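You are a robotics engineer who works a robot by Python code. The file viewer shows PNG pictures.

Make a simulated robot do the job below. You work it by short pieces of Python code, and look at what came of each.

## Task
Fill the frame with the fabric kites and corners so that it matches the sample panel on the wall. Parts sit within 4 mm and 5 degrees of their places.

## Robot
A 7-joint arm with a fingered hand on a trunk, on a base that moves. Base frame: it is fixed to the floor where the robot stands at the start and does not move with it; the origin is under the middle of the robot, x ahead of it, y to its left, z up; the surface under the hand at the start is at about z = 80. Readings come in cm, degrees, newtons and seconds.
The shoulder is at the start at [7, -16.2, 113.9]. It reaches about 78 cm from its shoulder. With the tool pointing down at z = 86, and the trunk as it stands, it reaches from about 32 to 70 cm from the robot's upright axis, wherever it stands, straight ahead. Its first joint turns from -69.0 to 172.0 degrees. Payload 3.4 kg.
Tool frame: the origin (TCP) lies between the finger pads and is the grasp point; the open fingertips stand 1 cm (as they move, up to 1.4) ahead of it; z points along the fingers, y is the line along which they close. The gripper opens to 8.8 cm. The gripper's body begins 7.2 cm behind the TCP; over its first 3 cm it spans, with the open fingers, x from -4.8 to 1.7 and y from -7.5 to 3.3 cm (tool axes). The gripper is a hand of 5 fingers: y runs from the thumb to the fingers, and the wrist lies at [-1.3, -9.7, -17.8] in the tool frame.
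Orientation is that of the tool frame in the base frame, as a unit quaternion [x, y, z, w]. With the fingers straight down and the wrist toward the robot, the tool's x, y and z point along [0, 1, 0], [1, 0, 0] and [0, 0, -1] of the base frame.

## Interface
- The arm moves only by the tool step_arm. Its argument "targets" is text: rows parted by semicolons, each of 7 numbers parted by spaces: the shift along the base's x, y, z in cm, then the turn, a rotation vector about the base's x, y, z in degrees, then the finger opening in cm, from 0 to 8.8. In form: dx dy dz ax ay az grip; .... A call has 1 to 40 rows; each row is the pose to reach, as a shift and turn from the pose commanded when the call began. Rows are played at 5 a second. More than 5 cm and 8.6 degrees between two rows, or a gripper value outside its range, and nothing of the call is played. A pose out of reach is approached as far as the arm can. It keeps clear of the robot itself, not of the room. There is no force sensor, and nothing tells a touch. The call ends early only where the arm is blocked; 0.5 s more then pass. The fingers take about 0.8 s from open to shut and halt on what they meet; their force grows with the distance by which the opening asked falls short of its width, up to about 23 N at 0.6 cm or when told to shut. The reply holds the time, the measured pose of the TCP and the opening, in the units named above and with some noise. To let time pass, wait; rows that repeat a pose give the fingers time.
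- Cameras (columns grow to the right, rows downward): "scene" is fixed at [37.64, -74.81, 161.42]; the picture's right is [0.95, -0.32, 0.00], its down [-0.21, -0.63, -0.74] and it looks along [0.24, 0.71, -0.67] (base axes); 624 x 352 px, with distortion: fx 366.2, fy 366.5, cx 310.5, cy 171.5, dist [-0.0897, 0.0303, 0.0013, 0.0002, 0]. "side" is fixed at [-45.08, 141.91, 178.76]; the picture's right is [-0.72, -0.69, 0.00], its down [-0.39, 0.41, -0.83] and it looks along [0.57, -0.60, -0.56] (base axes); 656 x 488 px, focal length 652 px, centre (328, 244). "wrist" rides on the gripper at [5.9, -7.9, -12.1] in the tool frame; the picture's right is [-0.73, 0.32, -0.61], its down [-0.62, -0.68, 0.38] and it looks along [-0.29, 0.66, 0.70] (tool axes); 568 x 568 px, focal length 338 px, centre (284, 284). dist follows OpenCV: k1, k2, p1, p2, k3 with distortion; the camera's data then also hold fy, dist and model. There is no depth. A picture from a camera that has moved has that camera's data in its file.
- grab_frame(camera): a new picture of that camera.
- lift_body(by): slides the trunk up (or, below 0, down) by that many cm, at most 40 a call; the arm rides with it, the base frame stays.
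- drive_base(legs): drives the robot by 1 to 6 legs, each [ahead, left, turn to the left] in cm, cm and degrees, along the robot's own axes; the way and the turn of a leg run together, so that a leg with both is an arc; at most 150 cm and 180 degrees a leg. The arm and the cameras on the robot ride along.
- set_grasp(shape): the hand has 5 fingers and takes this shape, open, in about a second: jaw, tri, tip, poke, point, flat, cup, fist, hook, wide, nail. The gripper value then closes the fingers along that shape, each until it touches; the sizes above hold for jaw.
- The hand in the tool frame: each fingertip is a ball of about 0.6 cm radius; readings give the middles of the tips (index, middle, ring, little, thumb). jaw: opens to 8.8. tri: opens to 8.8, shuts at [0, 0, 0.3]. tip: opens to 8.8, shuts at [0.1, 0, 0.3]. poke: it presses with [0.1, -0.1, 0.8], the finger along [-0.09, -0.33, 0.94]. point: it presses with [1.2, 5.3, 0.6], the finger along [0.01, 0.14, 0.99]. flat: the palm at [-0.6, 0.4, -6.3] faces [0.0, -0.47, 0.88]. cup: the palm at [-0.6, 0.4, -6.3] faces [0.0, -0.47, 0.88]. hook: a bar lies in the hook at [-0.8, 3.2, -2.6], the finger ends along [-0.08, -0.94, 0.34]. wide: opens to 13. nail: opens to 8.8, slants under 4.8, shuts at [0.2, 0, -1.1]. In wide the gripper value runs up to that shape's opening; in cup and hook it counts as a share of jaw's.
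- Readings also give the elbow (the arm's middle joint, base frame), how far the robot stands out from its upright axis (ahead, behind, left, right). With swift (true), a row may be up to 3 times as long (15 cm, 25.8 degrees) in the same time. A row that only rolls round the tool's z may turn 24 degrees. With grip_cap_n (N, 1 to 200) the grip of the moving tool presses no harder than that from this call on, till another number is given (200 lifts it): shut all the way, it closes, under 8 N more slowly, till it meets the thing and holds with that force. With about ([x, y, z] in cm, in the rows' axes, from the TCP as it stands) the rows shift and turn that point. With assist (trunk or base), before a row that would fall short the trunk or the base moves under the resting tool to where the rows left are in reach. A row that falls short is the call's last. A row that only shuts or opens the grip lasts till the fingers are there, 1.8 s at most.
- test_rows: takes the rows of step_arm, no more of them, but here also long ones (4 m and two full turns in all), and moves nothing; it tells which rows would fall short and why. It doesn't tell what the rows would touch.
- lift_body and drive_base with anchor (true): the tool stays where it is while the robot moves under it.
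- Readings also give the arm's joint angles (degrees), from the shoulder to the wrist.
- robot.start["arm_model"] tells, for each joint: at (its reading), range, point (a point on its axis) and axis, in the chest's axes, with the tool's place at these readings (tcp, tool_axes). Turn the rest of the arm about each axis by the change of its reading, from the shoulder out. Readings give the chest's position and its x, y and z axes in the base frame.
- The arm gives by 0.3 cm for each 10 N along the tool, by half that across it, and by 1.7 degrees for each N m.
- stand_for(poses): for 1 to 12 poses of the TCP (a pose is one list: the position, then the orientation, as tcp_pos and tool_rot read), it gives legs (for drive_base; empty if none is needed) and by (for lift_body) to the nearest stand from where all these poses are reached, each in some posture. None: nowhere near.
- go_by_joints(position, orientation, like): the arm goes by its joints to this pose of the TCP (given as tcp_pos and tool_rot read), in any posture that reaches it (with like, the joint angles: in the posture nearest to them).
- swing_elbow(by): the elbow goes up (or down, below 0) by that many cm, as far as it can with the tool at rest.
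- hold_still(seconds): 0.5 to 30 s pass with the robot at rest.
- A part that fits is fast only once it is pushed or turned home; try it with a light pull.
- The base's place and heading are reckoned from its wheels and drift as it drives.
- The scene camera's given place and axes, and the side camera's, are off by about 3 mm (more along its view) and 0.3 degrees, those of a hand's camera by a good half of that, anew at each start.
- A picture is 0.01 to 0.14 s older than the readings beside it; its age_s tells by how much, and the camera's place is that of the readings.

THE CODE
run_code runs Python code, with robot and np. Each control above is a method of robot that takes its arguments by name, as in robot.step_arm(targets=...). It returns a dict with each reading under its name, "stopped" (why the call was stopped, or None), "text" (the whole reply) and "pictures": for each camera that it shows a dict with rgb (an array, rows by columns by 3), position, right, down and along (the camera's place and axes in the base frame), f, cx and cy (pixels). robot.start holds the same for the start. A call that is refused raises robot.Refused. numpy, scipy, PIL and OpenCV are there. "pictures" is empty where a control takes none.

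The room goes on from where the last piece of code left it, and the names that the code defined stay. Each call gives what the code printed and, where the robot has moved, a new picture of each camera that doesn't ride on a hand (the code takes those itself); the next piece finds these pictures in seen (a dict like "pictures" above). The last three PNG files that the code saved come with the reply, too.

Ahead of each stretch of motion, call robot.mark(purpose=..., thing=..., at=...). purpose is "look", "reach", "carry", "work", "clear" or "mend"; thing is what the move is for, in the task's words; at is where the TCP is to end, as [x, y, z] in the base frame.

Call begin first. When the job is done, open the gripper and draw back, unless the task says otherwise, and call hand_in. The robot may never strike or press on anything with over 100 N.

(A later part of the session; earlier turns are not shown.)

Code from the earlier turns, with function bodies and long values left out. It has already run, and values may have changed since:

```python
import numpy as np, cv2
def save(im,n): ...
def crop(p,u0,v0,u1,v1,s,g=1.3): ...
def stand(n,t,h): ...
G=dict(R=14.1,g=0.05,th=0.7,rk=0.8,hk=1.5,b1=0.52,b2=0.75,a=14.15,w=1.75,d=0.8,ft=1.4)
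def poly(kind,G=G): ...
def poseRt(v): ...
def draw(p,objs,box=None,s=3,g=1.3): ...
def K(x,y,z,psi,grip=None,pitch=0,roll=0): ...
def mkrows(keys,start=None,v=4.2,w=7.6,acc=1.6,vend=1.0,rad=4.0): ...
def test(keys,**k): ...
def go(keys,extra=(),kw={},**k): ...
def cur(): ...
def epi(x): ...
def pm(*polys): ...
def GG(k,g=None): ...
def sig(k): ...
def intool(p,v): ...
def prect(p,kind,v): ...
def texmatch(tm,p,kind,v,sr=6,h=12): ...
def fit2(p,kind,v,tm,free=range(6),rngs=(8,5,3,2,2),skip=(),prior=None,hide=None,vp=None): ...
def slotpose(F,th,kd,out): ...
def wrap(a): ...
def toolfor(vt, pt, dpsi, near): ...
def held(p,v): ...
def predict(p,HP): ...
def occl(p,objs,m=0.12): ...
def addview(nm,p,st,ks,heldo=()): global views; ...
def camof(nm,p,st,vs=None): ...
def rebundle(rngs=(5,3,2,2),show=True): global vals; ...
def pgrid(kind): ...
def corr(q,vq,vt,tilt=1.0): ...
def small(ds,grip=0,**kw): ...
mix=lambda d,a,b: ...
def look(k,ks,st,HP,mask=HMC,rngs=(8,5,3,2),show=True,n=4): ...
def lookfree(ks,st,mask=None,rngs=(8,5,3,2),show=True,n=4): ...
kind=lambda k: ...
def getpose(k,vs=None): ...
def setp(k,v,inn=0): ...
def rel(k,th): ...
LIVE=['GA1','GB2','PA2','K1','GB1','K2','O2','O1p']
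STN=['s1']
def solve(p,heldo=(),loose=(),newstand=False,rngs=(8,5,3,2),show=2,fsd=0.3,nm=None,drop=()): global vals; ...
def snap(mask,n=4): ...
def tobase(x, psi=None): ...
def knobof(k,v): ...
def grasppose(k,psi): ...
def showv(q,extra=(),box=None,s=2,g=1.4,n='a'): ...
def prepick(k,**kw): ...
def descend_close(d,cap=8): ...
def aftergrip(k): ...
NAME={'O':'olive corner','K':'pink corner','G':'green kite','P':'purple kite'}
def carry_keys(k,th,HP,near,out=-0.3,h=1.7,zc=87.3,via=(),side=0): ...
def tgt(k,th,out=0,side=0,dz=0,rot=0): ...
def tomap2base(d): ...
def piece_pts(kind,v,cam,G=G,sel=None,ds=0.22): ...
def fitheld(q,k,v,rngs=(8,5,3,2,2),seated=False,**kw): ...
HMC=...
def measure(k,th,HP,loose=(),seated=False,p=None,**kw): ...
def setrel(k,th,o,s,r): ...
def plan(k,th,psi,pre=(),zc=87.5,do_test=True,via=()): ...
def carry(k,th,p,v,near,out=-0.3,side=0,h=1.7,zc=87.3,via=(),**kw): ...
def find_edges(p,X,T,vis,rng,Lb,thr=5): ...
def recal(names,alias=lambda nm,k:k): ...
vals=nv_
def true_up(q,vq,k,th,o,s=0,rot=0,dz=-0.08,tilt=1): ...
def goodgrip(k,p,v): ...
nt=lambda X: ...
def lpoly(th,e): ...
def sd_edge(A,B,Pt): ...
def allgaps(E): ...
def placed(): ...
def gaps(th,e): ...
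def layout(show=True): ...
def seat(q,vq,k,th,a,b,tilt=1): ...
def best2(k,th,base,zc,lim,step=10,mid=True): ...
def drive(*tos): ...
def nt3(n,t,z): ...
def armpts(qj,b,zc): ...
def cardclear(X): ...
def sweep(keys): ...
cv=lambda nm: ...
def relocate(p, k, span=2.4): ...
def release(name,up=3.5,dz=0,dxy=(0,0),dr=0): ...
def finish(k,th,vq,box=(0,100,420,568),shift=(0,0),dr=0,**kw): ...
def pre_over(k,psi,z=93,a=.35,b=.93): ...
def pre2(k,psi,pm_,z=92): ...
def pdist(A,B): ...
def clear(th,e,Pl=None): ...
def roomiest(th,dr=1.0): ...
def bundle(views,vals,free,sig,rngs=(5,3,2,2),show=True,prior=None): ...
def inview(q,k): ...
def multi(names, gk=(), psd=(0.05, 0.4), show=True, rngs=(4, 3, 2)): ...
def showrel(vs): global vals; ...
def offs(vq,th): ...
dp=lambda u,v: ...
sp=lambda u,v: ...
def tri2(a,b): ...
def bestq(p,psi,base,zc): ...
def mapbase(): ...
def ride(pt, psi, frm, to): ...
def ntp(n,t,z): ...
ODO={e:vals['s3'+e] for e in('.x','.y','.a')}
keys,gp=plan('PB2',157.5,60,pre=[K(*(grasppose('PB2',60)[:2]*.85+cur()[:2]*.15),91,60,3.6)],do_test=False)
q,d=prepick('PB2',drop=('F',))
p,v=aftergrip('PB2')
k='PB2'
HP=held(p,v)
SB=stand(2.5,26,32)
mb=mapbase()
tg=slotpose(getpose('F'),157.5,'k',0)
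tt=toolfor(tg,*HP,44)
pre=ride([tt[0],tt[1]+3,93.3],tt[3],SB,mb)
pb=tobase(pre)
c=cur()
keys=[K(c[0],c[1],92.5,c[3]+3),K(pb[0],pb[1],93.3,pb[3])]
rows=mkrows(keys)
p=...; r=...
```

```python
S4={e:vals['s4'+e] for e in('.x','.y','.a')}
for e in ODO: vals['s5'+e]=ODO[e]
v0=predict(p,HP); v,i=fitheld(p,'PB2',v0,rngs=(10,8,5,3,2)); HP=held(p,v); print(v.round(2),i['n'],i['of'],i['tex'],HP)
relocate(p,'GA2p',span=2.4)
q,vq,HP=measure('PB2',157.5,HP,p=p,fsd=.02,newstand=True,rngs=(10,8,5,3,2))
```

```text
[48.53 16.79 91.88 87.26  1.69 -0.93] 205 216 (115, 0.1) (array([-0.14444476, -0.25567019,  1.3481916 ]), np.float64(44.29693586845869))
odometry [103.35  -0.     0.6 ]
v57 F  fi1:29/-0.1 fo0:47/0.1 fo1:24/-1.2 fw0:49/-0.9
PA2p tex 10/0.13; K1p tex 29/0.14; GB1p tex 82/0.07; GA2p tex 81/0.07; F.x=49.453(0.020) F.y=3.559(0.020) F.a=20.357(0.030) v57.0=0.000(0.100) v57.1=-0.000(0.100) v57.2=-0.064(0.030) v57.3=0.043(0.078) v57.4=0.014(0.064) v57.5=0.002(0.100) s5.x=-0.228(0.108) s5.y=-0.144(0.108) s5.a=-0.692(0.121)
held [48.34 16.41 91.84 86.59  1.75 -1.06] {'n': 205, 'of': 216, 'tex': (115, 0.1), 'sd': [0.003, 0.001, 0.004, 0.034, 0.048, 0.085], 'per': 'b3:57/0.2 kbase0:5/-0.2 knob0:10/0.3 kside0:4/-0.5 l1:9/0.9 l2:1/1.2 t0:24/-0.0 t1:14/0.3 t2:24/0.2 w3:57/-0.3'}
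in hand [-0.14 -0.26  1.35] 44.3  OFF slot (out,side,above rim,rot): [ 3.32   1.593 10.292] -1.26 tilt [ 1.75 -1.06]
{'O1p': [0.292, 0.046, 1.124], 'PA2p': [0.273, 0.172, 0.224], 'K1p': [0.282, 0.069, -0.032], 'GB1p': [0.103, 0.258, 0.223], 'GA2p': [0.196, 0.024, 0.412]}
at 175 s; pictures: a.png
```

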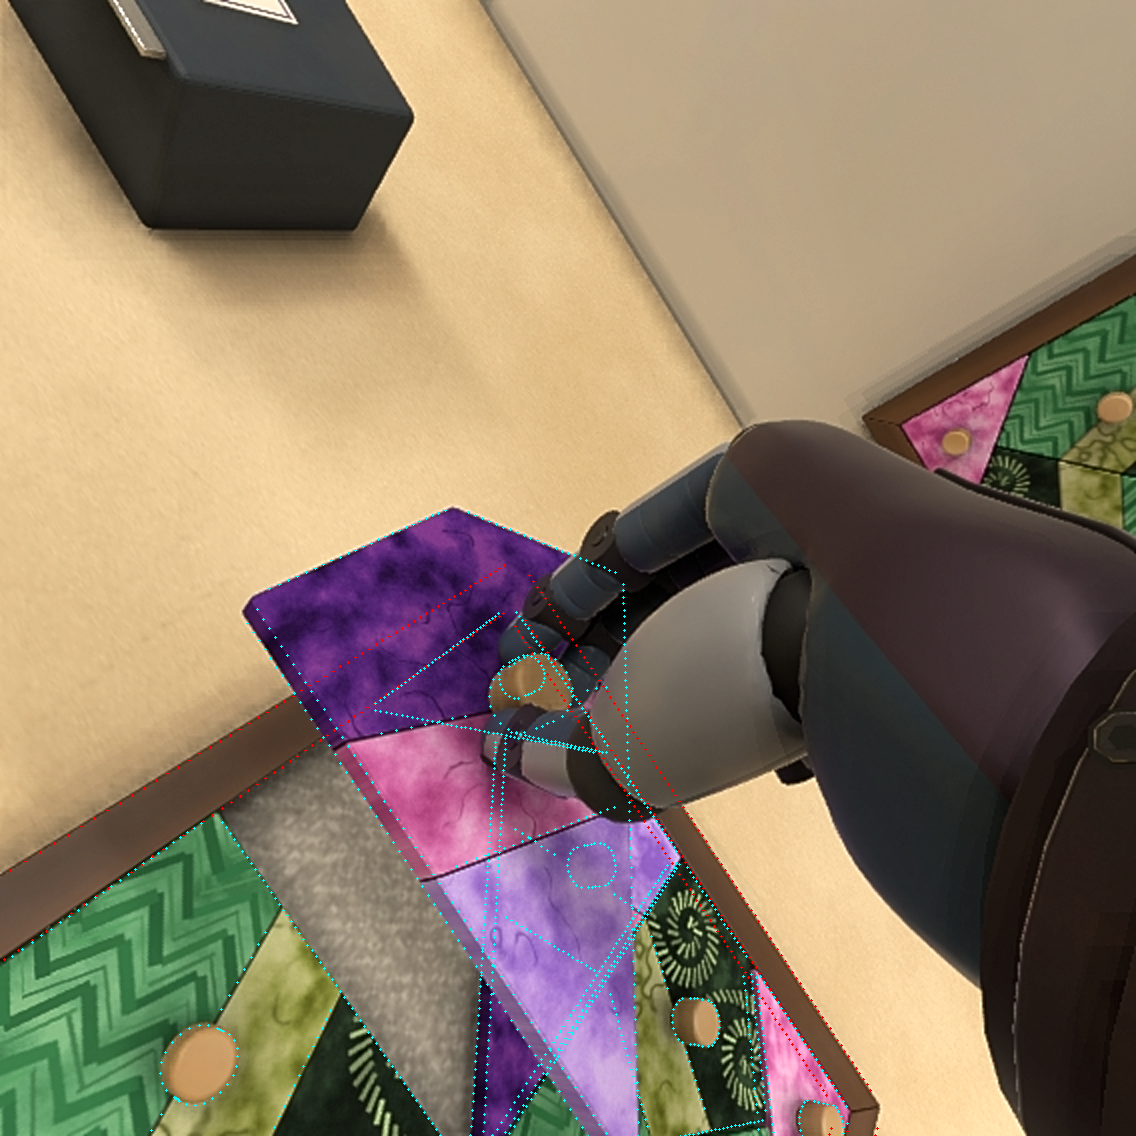

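```python
T=layout()
d=tomap2base(corr(q,vq,tgt('PB2',157.5,T[157.5][0],T[157.5][1],dz=1.05,rot=T[157.5][2]))); print(d.round(2))
ds=[mix(d,.25,.1),mix(d,.6,.33),mix(d,.88,.6),mix(d,1,.82),mix(d,1,.95),d]
r=small(ds)
q,vq,HP=measure('PB2',157.5,HP,fsd=.1)
print(clear(157.5,offs(vq,157.5)))
```

```text
targets {157.5: [0.066, 0.071, 0.28], 337.5: [-0.01, -0.009, 0.224]}
157.5 [(112.5, 0.11), (112.5, 0.12), ('rim', 0.12), ('rim', 0.15), (202.5, 0.12), (202.5, 0.15), (135.0, 0.32), (135.0, 0.23)]
337.5 [(292.5, 0.21), (292.5, 0.17), ('rim', 0.23), ('rim', 0.25), (22.5, 0.2), (22.5, 0.18), (315.0, 0.22), (315.0, 0.23)]
[ 1.46 -3.33 -9.24  1.78  1.    1.53]
stopped None t 177.6 tcp [50.07, 13.8, 84.0] yaw/tilt [44.61, -0.32, 1.62] grip 0.64 q [59.3, 83.3, -100.8, 94.8, 76.4, -12.0, 8.6] base [-6.74, 25.48, 33.1] chest 122.95
v58 F  fo0:7/0.4 fo1:55/-0.0 fw0:5/-0.6 fw1:24/-0.9
O1p ; PA2p tex 21/0.07; K1p tex 17/0.10; GB1p tex 118/0.05; GA2p tex 85/0.11; F.x=49.416(0.072) F.y=3.651(0.072) F.a=20.334(0.088) v58.0=0.038(0.072) v58.1=-0.091(0.072) v58.2=-0.091(0.013) v58.3=0.092(0.054) v58.4=0.040(0.041) v58.5=0.001(0.084)
held [49.8  13.28 82.55 91.25  0.4   0.16] {'n': 210, 'of': 218, 'tex': (116, 0.14), 'sd': [0.003, 0.001, 0.004, 0.033, 0.047, 0.083], 'per': 'b3:58/-0.0 kbase0:5/-0.3 knob0:10/0.3 kside0:4/0.5 l1:10/0.9 l2:1/1.2 t0:25/-0.0 t1:15/0.3 t2:24/-0.3 w3:58/-0.3'}
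in hand [-0.19 -0.24  1.34] 47.37  OFF slot (out,side,above rim,rot): [ 0.155 -0.023  0.997] 3.42 tilt [0.4  0.16]
{'O1p': [0.276, 0.021, 0.941], 'PA2p': [0.257, 0.151, 0.221], 'K1p': [0.296, 0.082, -0.08], 'GB1p': [0.115, 0.24, 0.379], 'GA2p': [0.186, 0.044, 0.386]}
{135: -0.007, 112.5: -0.4, 67.5: -0.051, 202.5: -0.008, 247.5: 0.783, 22.5: 0.494, 292.5: 0.86, 'rim': -0.034}
at 178 s; pictures: scene, side, a.png
```

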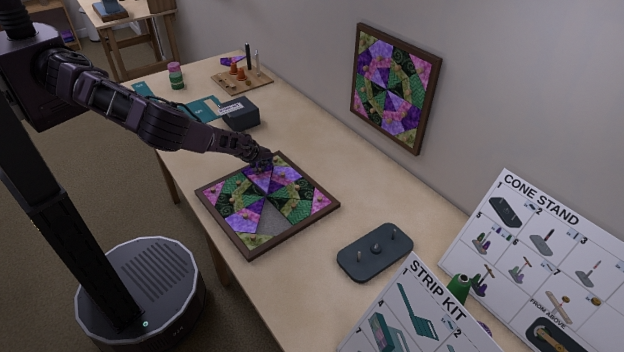

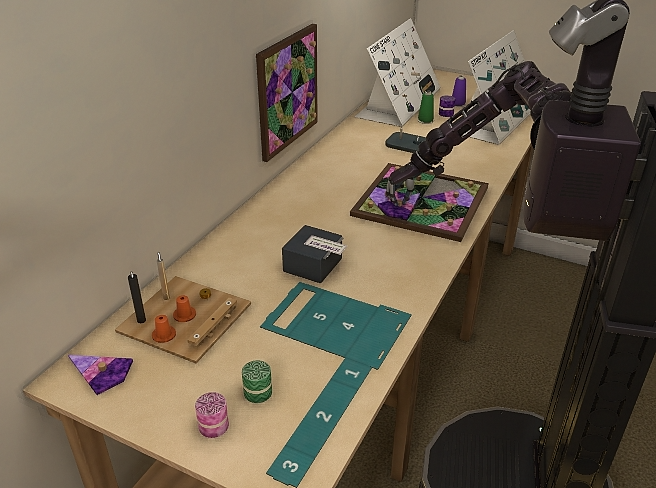

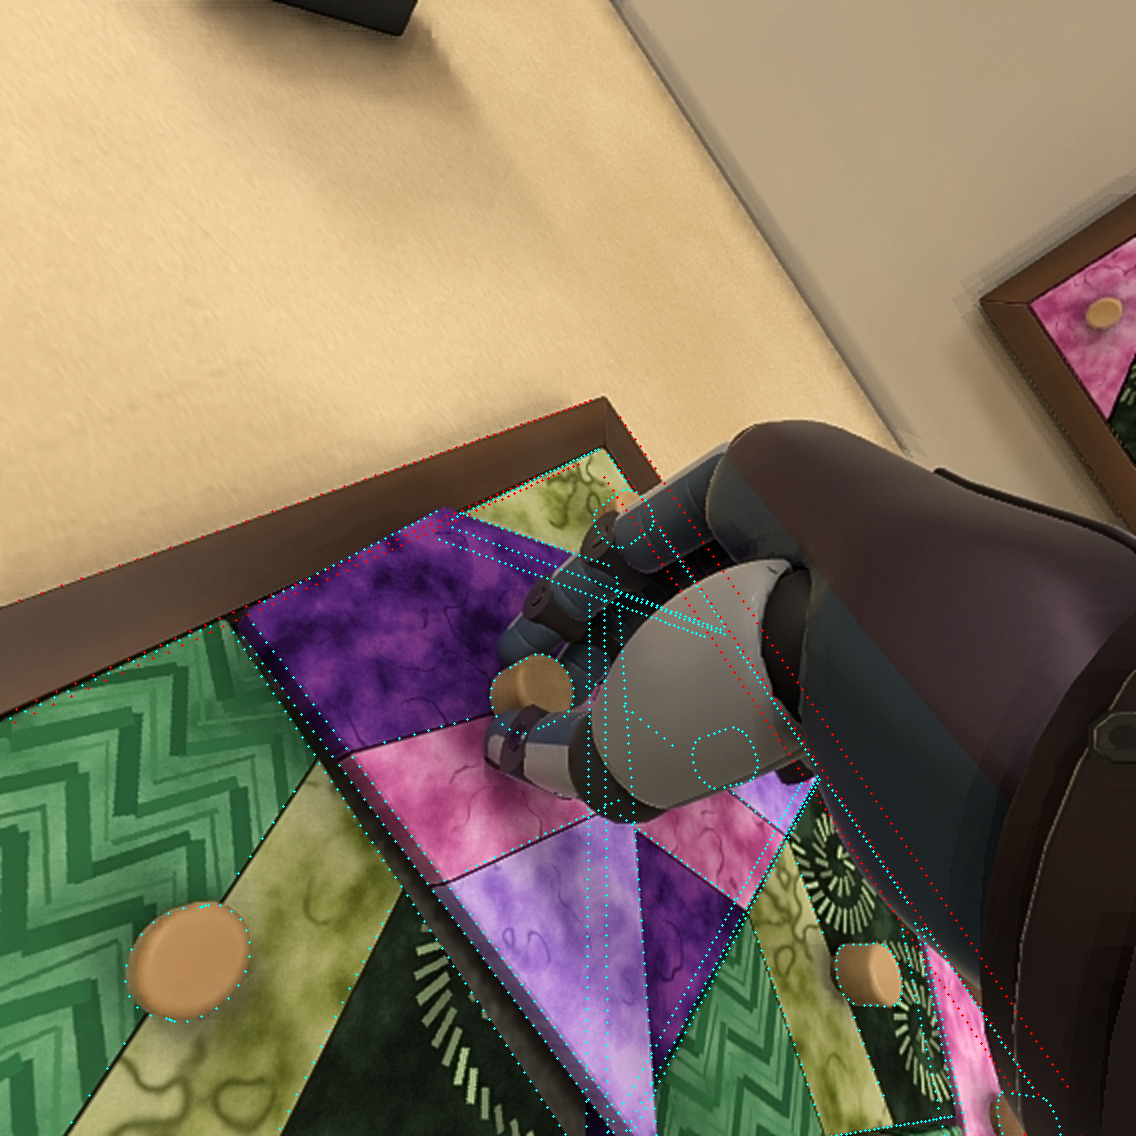

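```python
T=layout()
d=tomap2base(corr(q,vq,tgt('PB2',157.5,T[157.5][0],T[157.5][1],dz=0.82,rot=T[157.5][2]-.1))); print(d.round(2))
r=small([mix(d,.25,0),mix(d,.55,.15),mix(d,.85,.5),d])
q,vq,HP=measure('PB2',157.5,HP,fsd=.1)
print(clear(157.5,offs(vq,157.5)),gaps(157.5,offs(vq,157.5)))
```

```text
targets {157.5: [0.055, 0.072, 0.267], 337.5: [-0.01, -0.009, 0.224]}
157.5 [(112.5, 0.12), (112.5, 0.13), ('rim', 0.13), ('rim', 0.16), (202.5, 0.13), (202.5, 0.16), (135.0, 0.31), (135.0, 0.24)]
337.5 [(292.5, 0.21), (292.5, 0.17), ('rim', 0.23), ('rim', 0.25), (22.5, 0.2), (22.5, 0.18), (315.0, 0.22), (315.0, 0.23)]
[-0.09 -0.11 -0.17  0.4  -0.16 -3.25]
stopped None t 178.7 tcp [49.92, 13.91, 83.79] yaw/tilt [41.68, -0.85, 2.02] grip 0.64 q [56.8, 83.5, -98.9, 95.7, 64.6, -11.6, 22.6] base [-6.74, 25.48, 33.1] chest 122.95
v59 F  fo0:9/0.3 fo1:55/0.0 fw0:4/-0.1 fw1:17/-0.7
O1p ; PA2p tex 28/0.07; K1p ; GB1p tex 103/0.04; GA2p tex 83/0.10; F.x=49.373(0.072) F.y=3.646(0.072) F.a=20.227(0.089) v59.0=0.043(0.072) v59.1=0.006(0.072) v59.2=-0.015(0.013) v59.3=0.024(0.052) v59.4=-0.059(0.045) v59.5=0.055(0.084)
held [49.67 13.2  82.39 88.24 -0.28  0.23] {'n': 210, 'of': 219, 'tex': (116, 0.13), 'sd': [0.003, 0.001, 0.004, 0.033, 0.047, 0.083], 'per': 'b3:59/-0.0 kbase0:5/-0.2 knob0:10/0.3 kside0:4/0.5 l1:9/0.9 l2:1/1.2 t0:25/-0.0 t1:15/0.3 t2:24/-0.2 w3:58/-0.3'}
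in hand [-0.19 -0.24  1.34] 47.46  OFF slot (out,side,above rim,rot): [0.085 0.084 0.837] 0.51 tilt [-0.28  0.23]
{'O1p': [0.272, 0.008, 0.764], 'PA2p': [0.259, 0.133, 0.256], 'K1p': [0.274, 0.082, -0.051], 'GB1p': [0.136, 0.227, 0.41], 'GA2p': [0.175, 0.053, 0.394]}
{135: 0.247, 112.5: 0.129, 67.5: 0.234, 202.5: 0.139, 247.5: 0.226, 22.5: 0.259, 292.5: 0.295, 'rim': 0.093} {112.5: [0.13, 0.19], 'rim': [0.09, 0.15], 202.5: [0.17, 0.14], 135.0: [0.27, 0.25]}
at 179 s; pictures: scene, side, a.png
```

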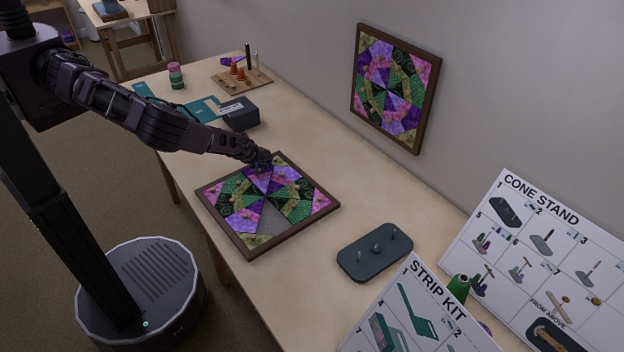

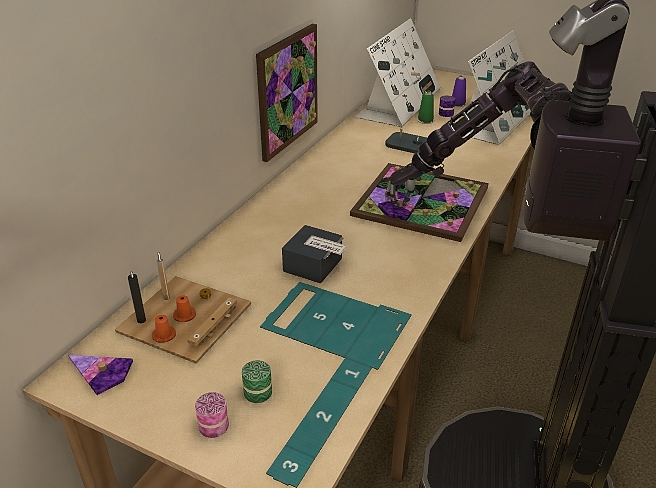

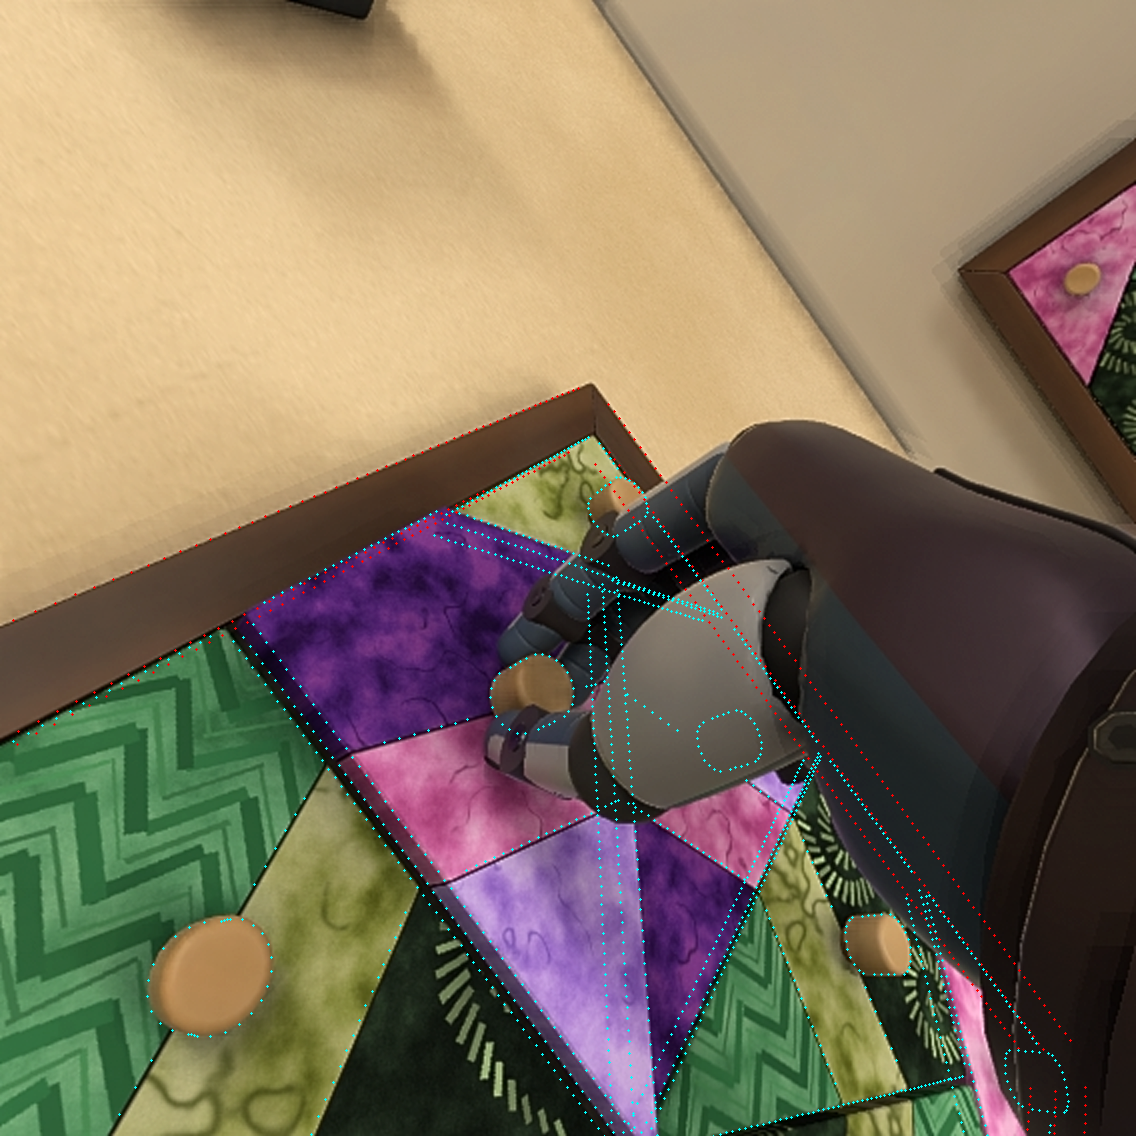

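```python
d=tomap2base(corr(q,vq,tgt('PB2',157.5,0.06,0.08,dz=0.4,rot=0.45),tilt=0)); print(d.round(2))
r=small([d*.5,d])
q,vq,HP=measure('PB2',157.5,HP,fsd=.12)
print(clear(157.5,offs(vq,157.5)),gaps(157.5,offs(vq,157.5)))
```

```text
[ 0.   -0.02 -0.44 -0.   -0.   -0.06]
stopped None t 179.4 tcp [50.05, 14.02, 83.45] yaw/tilt [41.47, -0.8, 2.12] grip 0.56 q [56.3, 83.0, -98.9, 95.0, 64.1, -11.1, 23.1] base [-6.74, 25.48, 33.1] chest 122.95
v60 F  fo0:9/0.2 fo1:55/0.1 fw0:3/-0.3 fw1:22/-0.7
O1p ; PA2p tex 34/0.08; GB1p tex 94/0.04; GA2p tex 81/0.11; F.x=49.426(0.078) F.y=3.617(0.078) F.a=20.230(0.094) v60.0=-0.037(0.078) v60.1=0.019(0.077) v60.2=-0.099(0.013) v60.3=0.066(0.054) v60.4=0.059(0.048) v60.5=-0.003(0.087)
held [49.74 13.19 82.   88.58 -1.3   2.81] {'n': 205, 'of': 213, 'tex': (118, 0.14), 'sd': [0.003, 0.001, 0.004, 0.032, 0.045, 0.076], 'per': 'b3:51/-0.0 kbase0:5/-0.3 knob0:9/0.2 kside0:4/0.5 l1:12/0.9 l2:1/1.2 t0:25/-0.0 t1:16/0.2 t2:24/-0.3 w3:58/-0.3'}
in hand [-0.17 -0.27  1.36] 47.8  OFF slot (out,side,above rim,rot): [0.104 0.067 0.446] 0.85 tilt [-1.3   2.81]
{'O1p': [0.274, 0.0, 0.653], 'PA2p': [0.258, 0.127, 0.279], 'GB1p': [0.14, 0.223, 0.41], 'GA2p': [0.17, 0.055, 0.398]}
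{135: 0.229, 112.5: 0.08, 67.5: 0.18, 202.5: 0.131, 247.5: 0.299, 22.5: 0.238, 292.5: 0.369, 'rim': 0.069} {112.5: [0.08, 0.22], 'rim': [0.07, 0.16], 202.5: [0.24, 0.13], 135.0: [0.23, 0.25]}
at 179 s; pictures: scene, side, a.png
```

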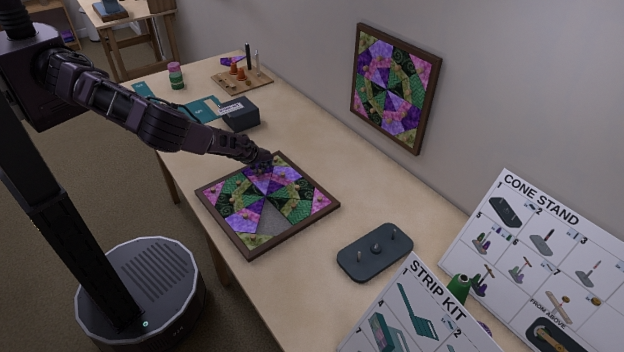

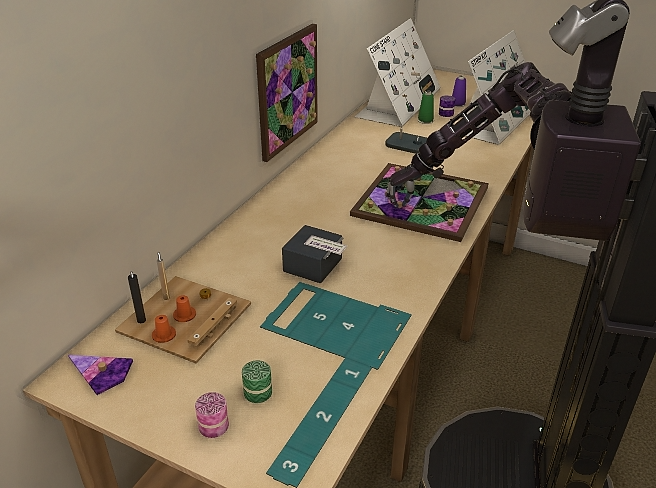

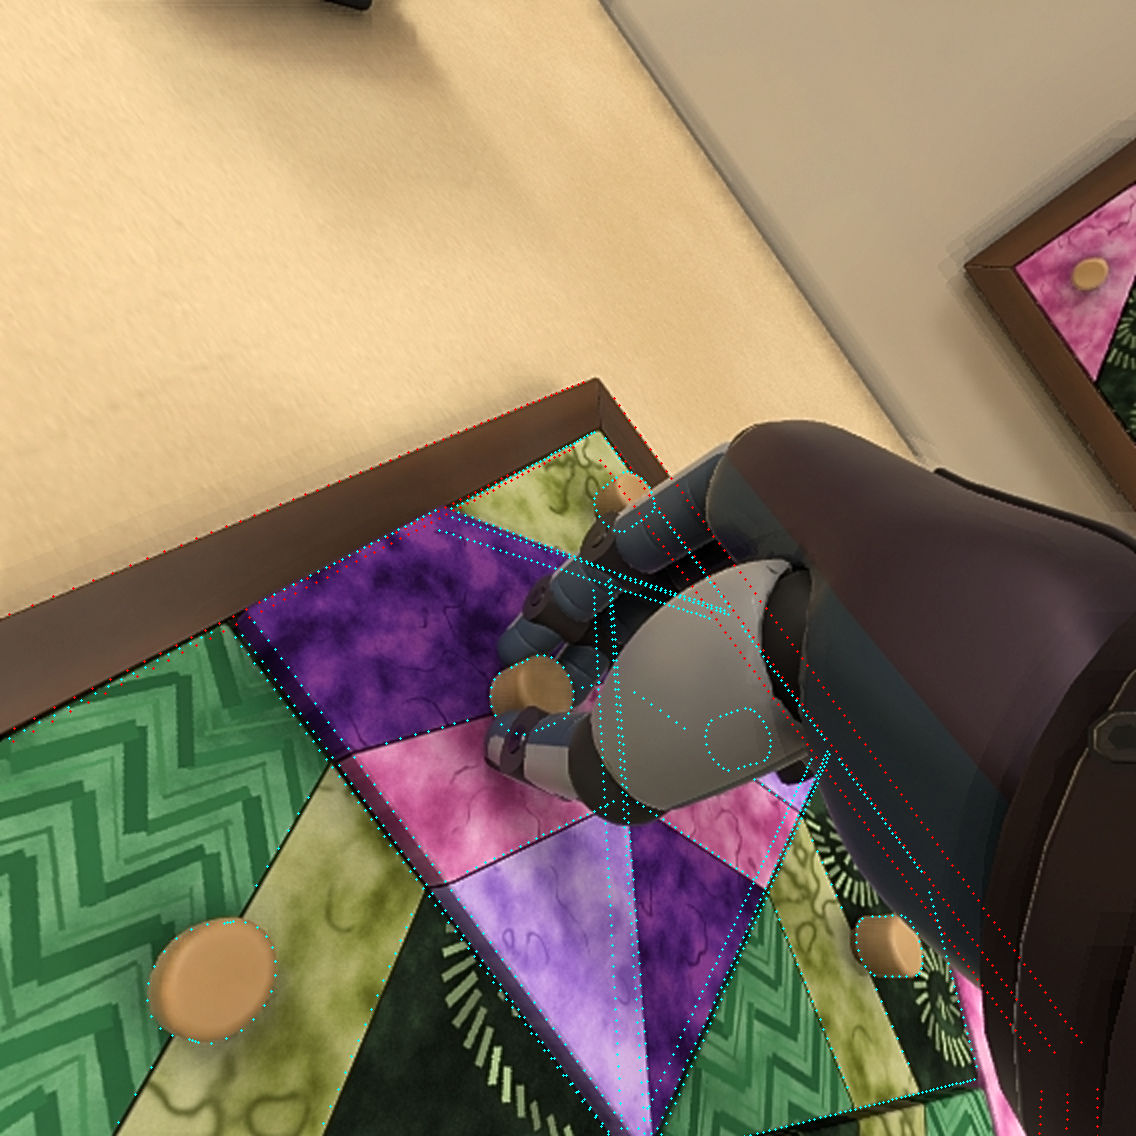

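```python
R,t=poseRt(vq); Pn=poly('k'); X=np.c_[Pn,np.full(4,-G['th'])]@R.T+t
print('bottom corners (tip,right,outer,left) above neighbours top:',(X[:,2]-getpose('PA2p')[2]).round(2),X[:,:2].round(2))
pp=snap(HMC,8)
save(crop(pp,90,200,340,400,5,2.2),'a'); save(crop(pp,190,400,420,568,5,2.0),'b')
```

```text
bottom corners (tip,right,outer,left) above neighbours top: [-0.44 -0.41 -0.1   0.12] [[49.47  3.84]
 [55.15 16.68]
 [49.85 19.03]
 [44.43 16.93]]
at 179 s; pictures: a.png, b.png
```

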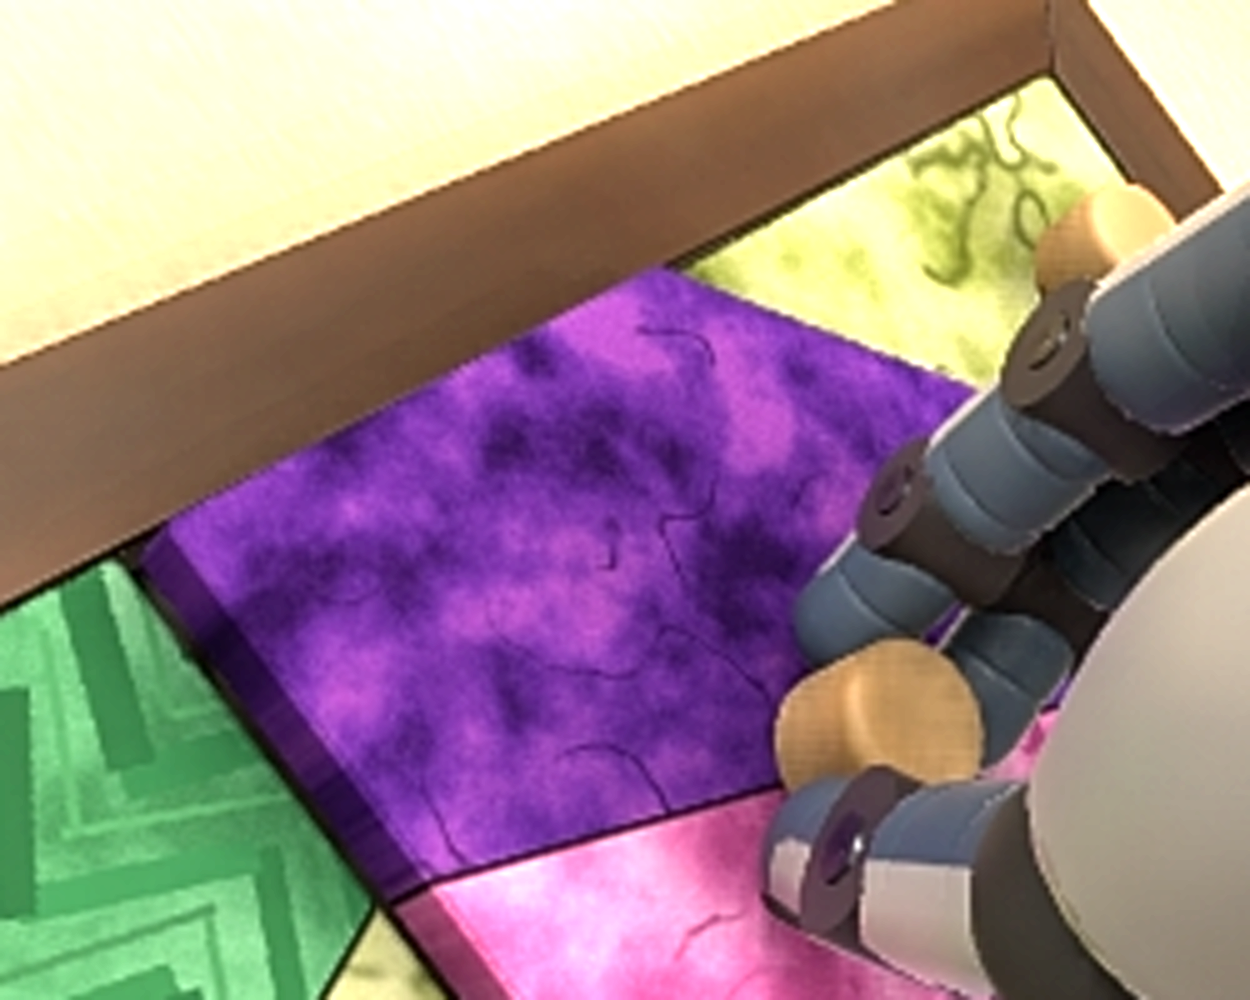

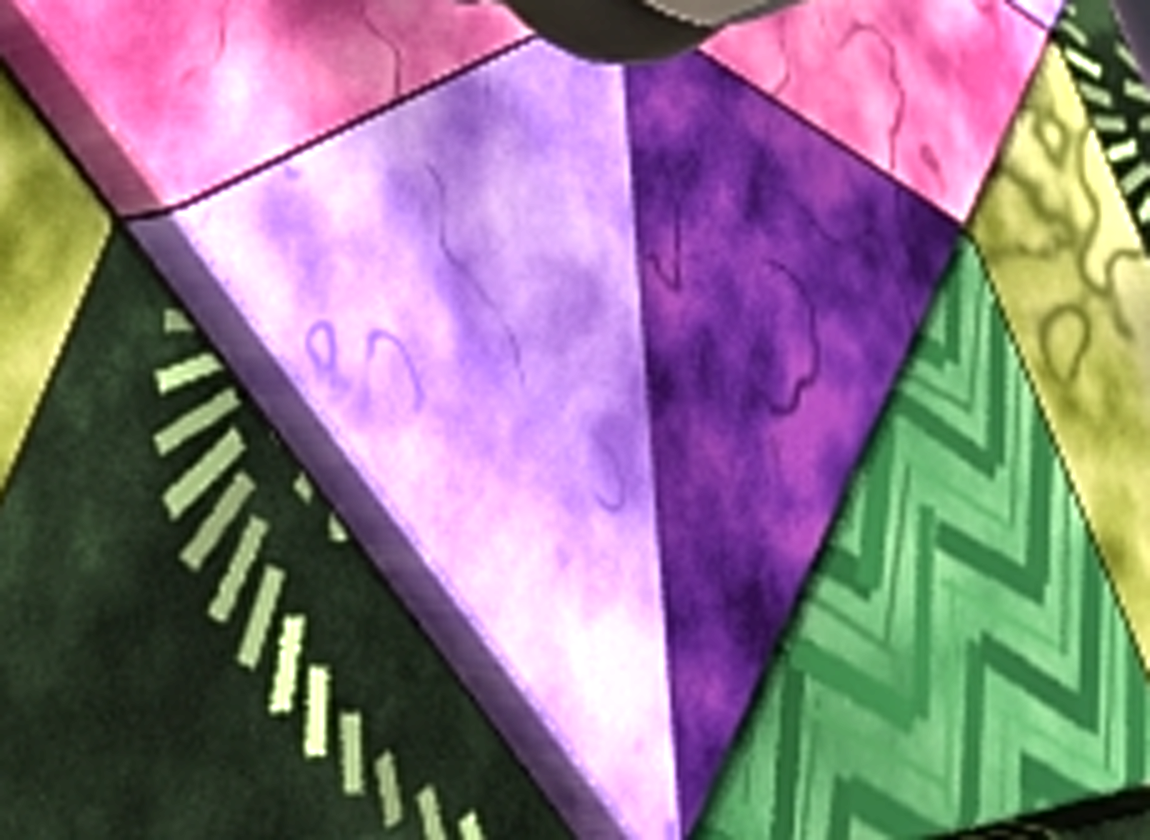

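```python
print(gaps(157.5,[-.035,.064,.45]))
d=tomap2base(corr(q,vq,tgt('PB2',157.5,-.035,0.064,dz=0.42,rot=0.45),tilt=0)); print(d.round(2))
robot.mark(purpose='mend',thing=NAME['P'],at=[50.0,13.8,82.9])
r=small([d*.4+[0,0,.12,0,0,0],d+[0,0,.1,0,0,0],d])
q,vq,HP=measure('PB2',157.5,HP,fsd=.15)
print(clear(157.5,offs(vq,157.5)),gaps(157.5,offs(vq,157.5)))
def corners(vq):
    R,t=poseRt(vq); X=np.c_[poly('k'),np.full(4,-G['th'])]@R.T+t; return (X[:,2]-getpose('PA2p')[2]).round(2)
print(corners(vq))
```

```text
{112.5: [0.08, 0.12], 'rim': [0.21, 0.26], 202.5: [0.13, 0.12], 135.0: [0.38, 0.36]}
[ 0.   -0.14 -0.03 -0.    0.   -0.4 ]
stopped None t 180.3 tcp [49.96, 13.73, 83.44] yaw/tilt [41.06, -0.95, 2.07] grip 0.56 q [55.9, 83.3, -98.6, 95.2, 63.1, -10.9, 24.4] base [-6.74, 25.48, 33.1] chest 122.95
v61 F  fo0:10/0.1 fo1:55/0.1 fw0:3/-0.4 fw1:27/-0.7
O1p ; PA2p tex 31/0.06; GB1p tex 92/0.04; GA2p tex 82/0.11; F.x=49.398(0.085) F.y=3.603(0.085) F.a=20.281(0.099) v61.0=0.012(0.084) v61.1=0.007(0.084) v61.2=-0.080(0.013) v61.3=0.003(0.054) v61.4=-0.027(0.049) v61.5=-0.007(0.091)
held [49.66 12.97 81.99 88.34 -1.5   3.29] {'n': 185, 'of': 211, 'tex': (118, 0.17), 'sd': [0.003, 0.001, 0.004, 0.033, 0.047, 0.077], 'per': 'b3:31/0.2 kbase0:5/-0.4 knob0:9/0.2 kside0:4/0.4 l1:12/0.9 l2:1/1.2 t0:25/-0.0 t1:16/-0.1 t2:24/-0.4 w3:58/-0.4'}
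in hand [-0.17 -0.26  1.36] 48.02  OFF slot (out,side,above rim,rot): [-0.107  0.105  0.443] 0.56 tilt [-1.5   3.29]
{'O1p': [0.276, -0.009, 0.572], 'PA2p': [0.272, 0.125, 0.275], 'GB1p': [0.146, 0.231, 0.391], 'GA2p': [0.162, 0.092, 0.422]}
{135: 0.457, 112.5: 0.085, 67.5: 0.181, 202.5: 0.075, 247.5: 0.139, 22.5: 0.199, 292.5: 0.208, 'rim': 0.26} {112.5: [0.08, 0.15], 'rim': [0.26, 0.32], 202.5: [0.11, 0.07], 135.0: [0.46, 0.46]}
[-0.48 -0.45 -0.08  0.17]
at 180 s; pictures: scene, side, a.png
```

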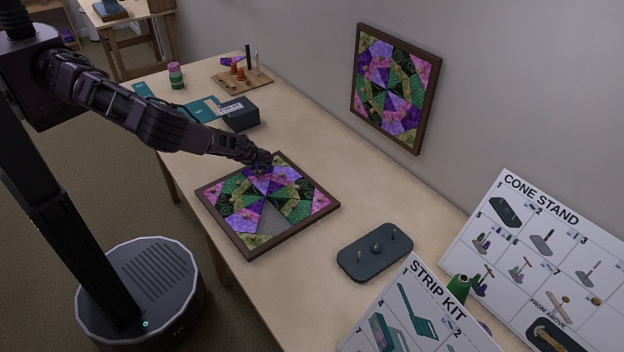

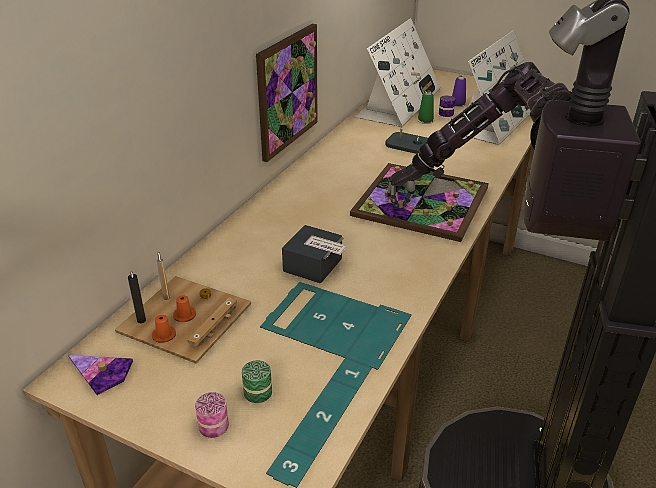

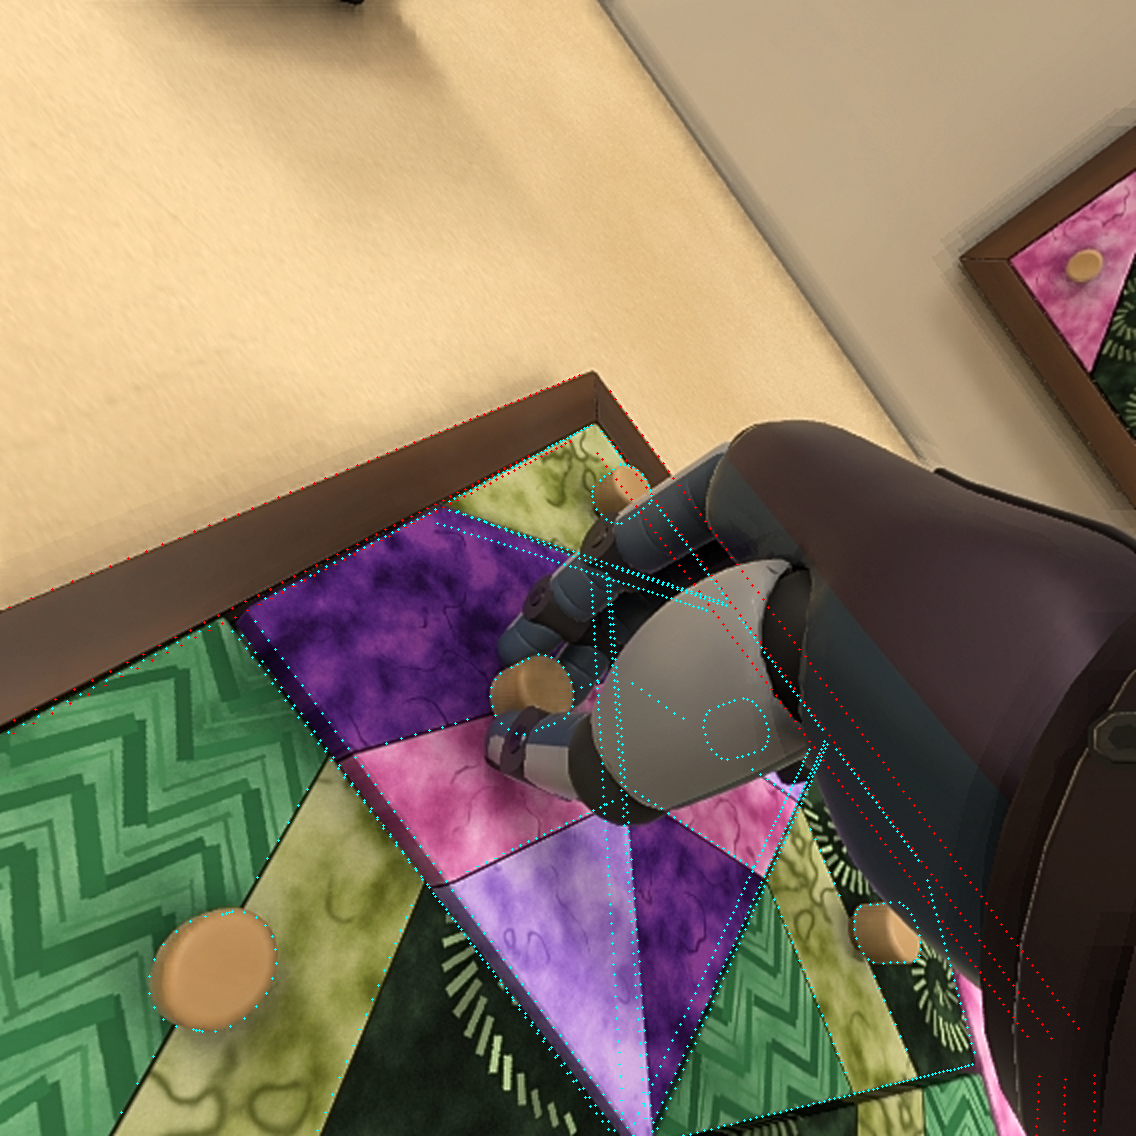

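```python
pq=snap(HMC,10)
save(np.hstack([crop(pp,95,275,185,395,7,2.6),crop(pq,95,275,185,395,7,2.6)]),'a')
save(np.hstack([crop(pp,190,420,345,568,4,2.4),crop(pq,190,420,345,568,4,2.4)]),'b')
```

```text
at 180 s; pictures: a.png, b.png
```

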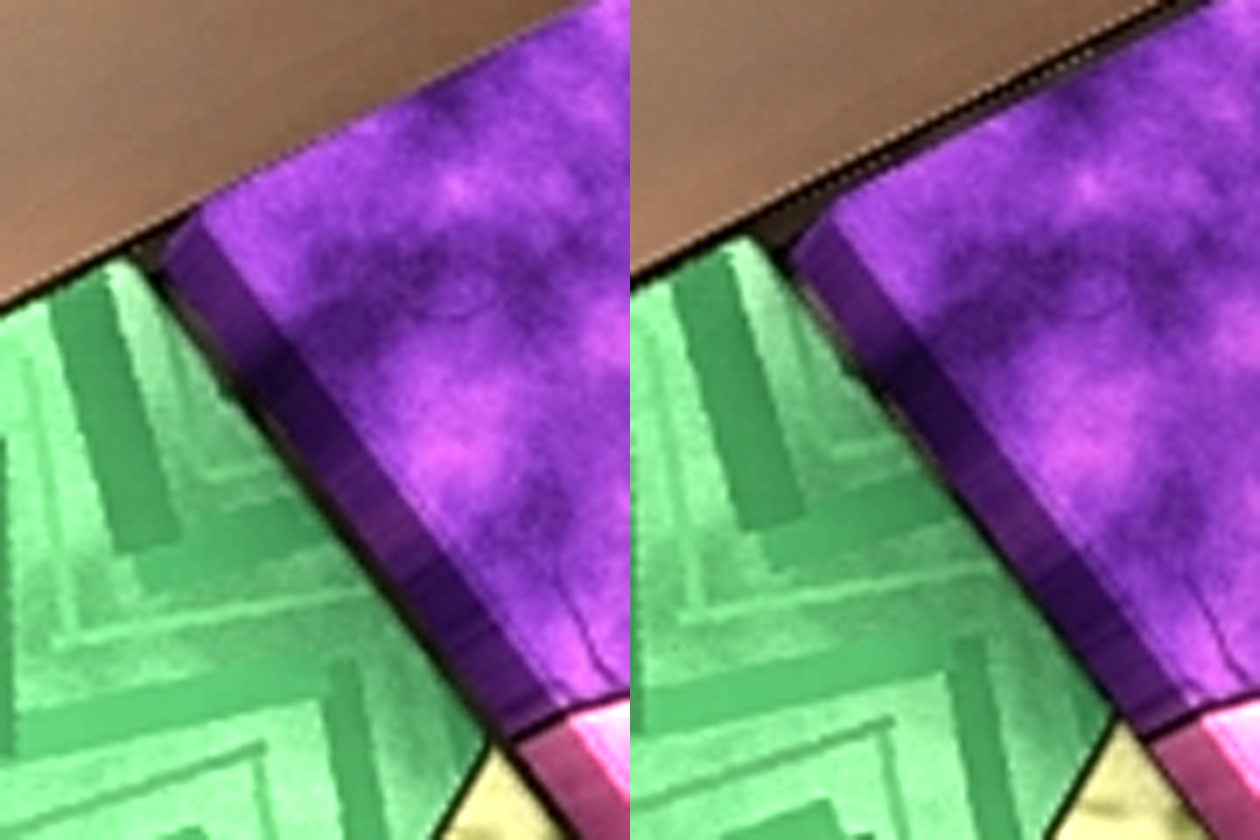

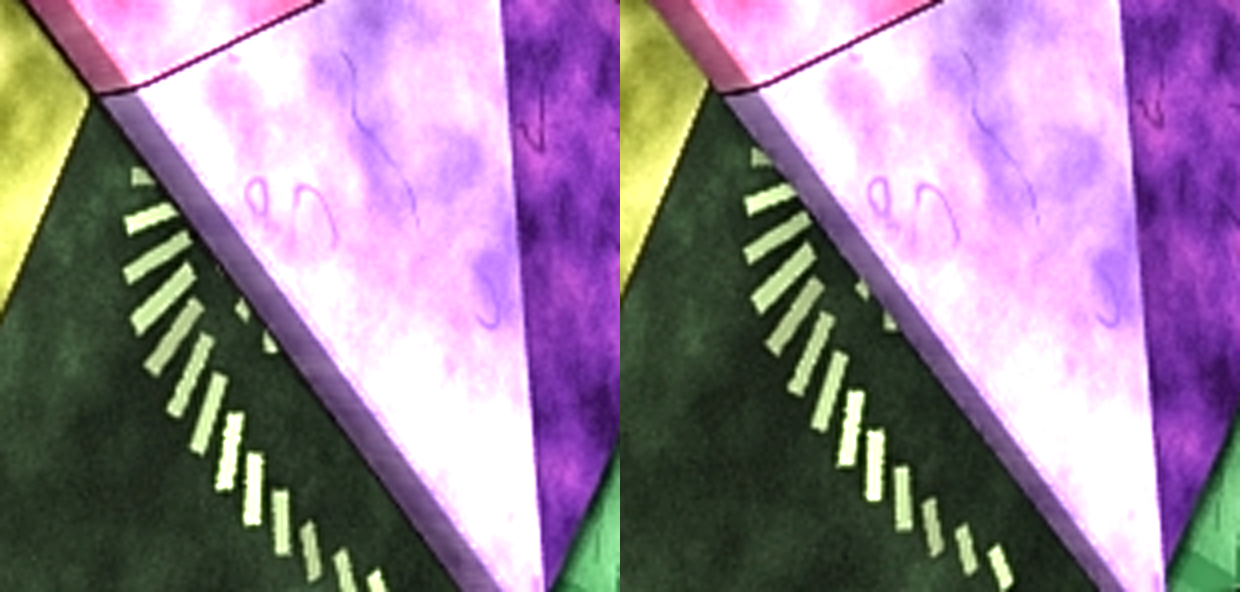

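```python
print(gaps(157.5,[-.02,.06,.5]))
d0=tomap2base(corr(q,vq,tgt('PB2',157.5,-.05,0.07,dz=0.43,rot=0.5),tilt=.25))
d1=tomap2base(corr(q,vq,tgt('PB2',157.5,-.04,0.06,dz=0.36,rot=0.5),tilt=.7))
d=tomap2base(corr(q,vq,tgt('PB2',157.5,-.03,0.06,dz=0.24,rot=0.5),tilt=1)); print(d0.round(2),d.round(2))
robot.mark(purpose='carry',thing=NAME['P'],at=[50.0,13.8,82.9])
r=small([d0,d1,d])
q,vq,HP=measure('PB2',157.5,HP,fsd=.15,seated=True)
print(clear(157.5,offs(vq,157.5)),gaps(157.5,offs(vq,157.5)),corners(vq))
```

```text
{112.5: [0.08, 0.14], 'rim': [0.2, 0.25], 202.5: [0.17, 0.16], 135.0: [0.36, 0.36]}
[ 0.02  0.06 -0.01 -0.39 -0.82 -0.08] [-0.03  0.11 -0.21 -1.56 -3.26 -0.1 ]
stopped None t 181.7 tcp [49.87, 13.92, 83.23] yaw/tilt [40.85, -2.57, -1.22] grip 0.69 q [47.5, 83.5, -90.6, 97.8, 36.8, -12.8, 47.7] base [-6.74, 25.48, 33.1] chest 122.95
v62 F  fo0:9/0.1 fo1:55/0.0 fw0:3/-0.4 fw1:12/-0.7
O1p ; PA2p tex 32/0.07; K1p tex 18/0.11; GB1p tex 103/0.04; GA2p tex 77/0.12; F.x=49.421(0.085) F.y=3.631(0.085) F.a=20.219(0.098) v62.0=-0.010(0.084) v62.1=-0.013(0.084) v62.2=-0.121(0.013) v62.3=0.056(0.048) v62.4=0.116(0.043) v62.5=0.008(0.091)
held [49.68 13.12 81.85 87.6   0.6  -1.74] {'n': 154, 'of': 160, 'tex': (118, 0.16), 'sd': [0.003, 0.001, 0.004, 0.035, 0.045, 0.078], 'per': 'kbase0:5/-0.3 knob0:9/0.2 kside0:4/-0.5 l1:12/0.9 l2:1/1.2 t0:25/0.0 t1:16/-0.1 t2:24/-0.3 w3:58/-0.3'}
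in hand [-0.18 -0.28  1.34] 47.52  OFF slot (out,side,above rim,rot): [0.009 0.115 0.298] -0.11 tilt [ 0.6  -1.74]
{'O1p': [0.277, -0.014, 0.519], 'PA2p': [0.269, 0.122, 0.251], 'K1p': [0.295, 0.086, -0.107], 'GB1p': [0.142, 0.232, 0.39], 'GA2p': [0.16, 0.106, 0.448]}
{135: 0.336, 112.5: 0.147, 67.5: 0.33, 202.5: 0.051, 247.5: 0.074, 22.5: 0.355, 292.5: 0.141, 'rim': 0.163} {112.5: [0.24, 0.15], 'rim': [0.17, 0.16], 202.5: [0.05, 0.19], 135.0: [0.4, 0.33]} [-0.28 -0.25 -0.44 -0.58]
at 182 s; pictures: scene, side, a.png
```

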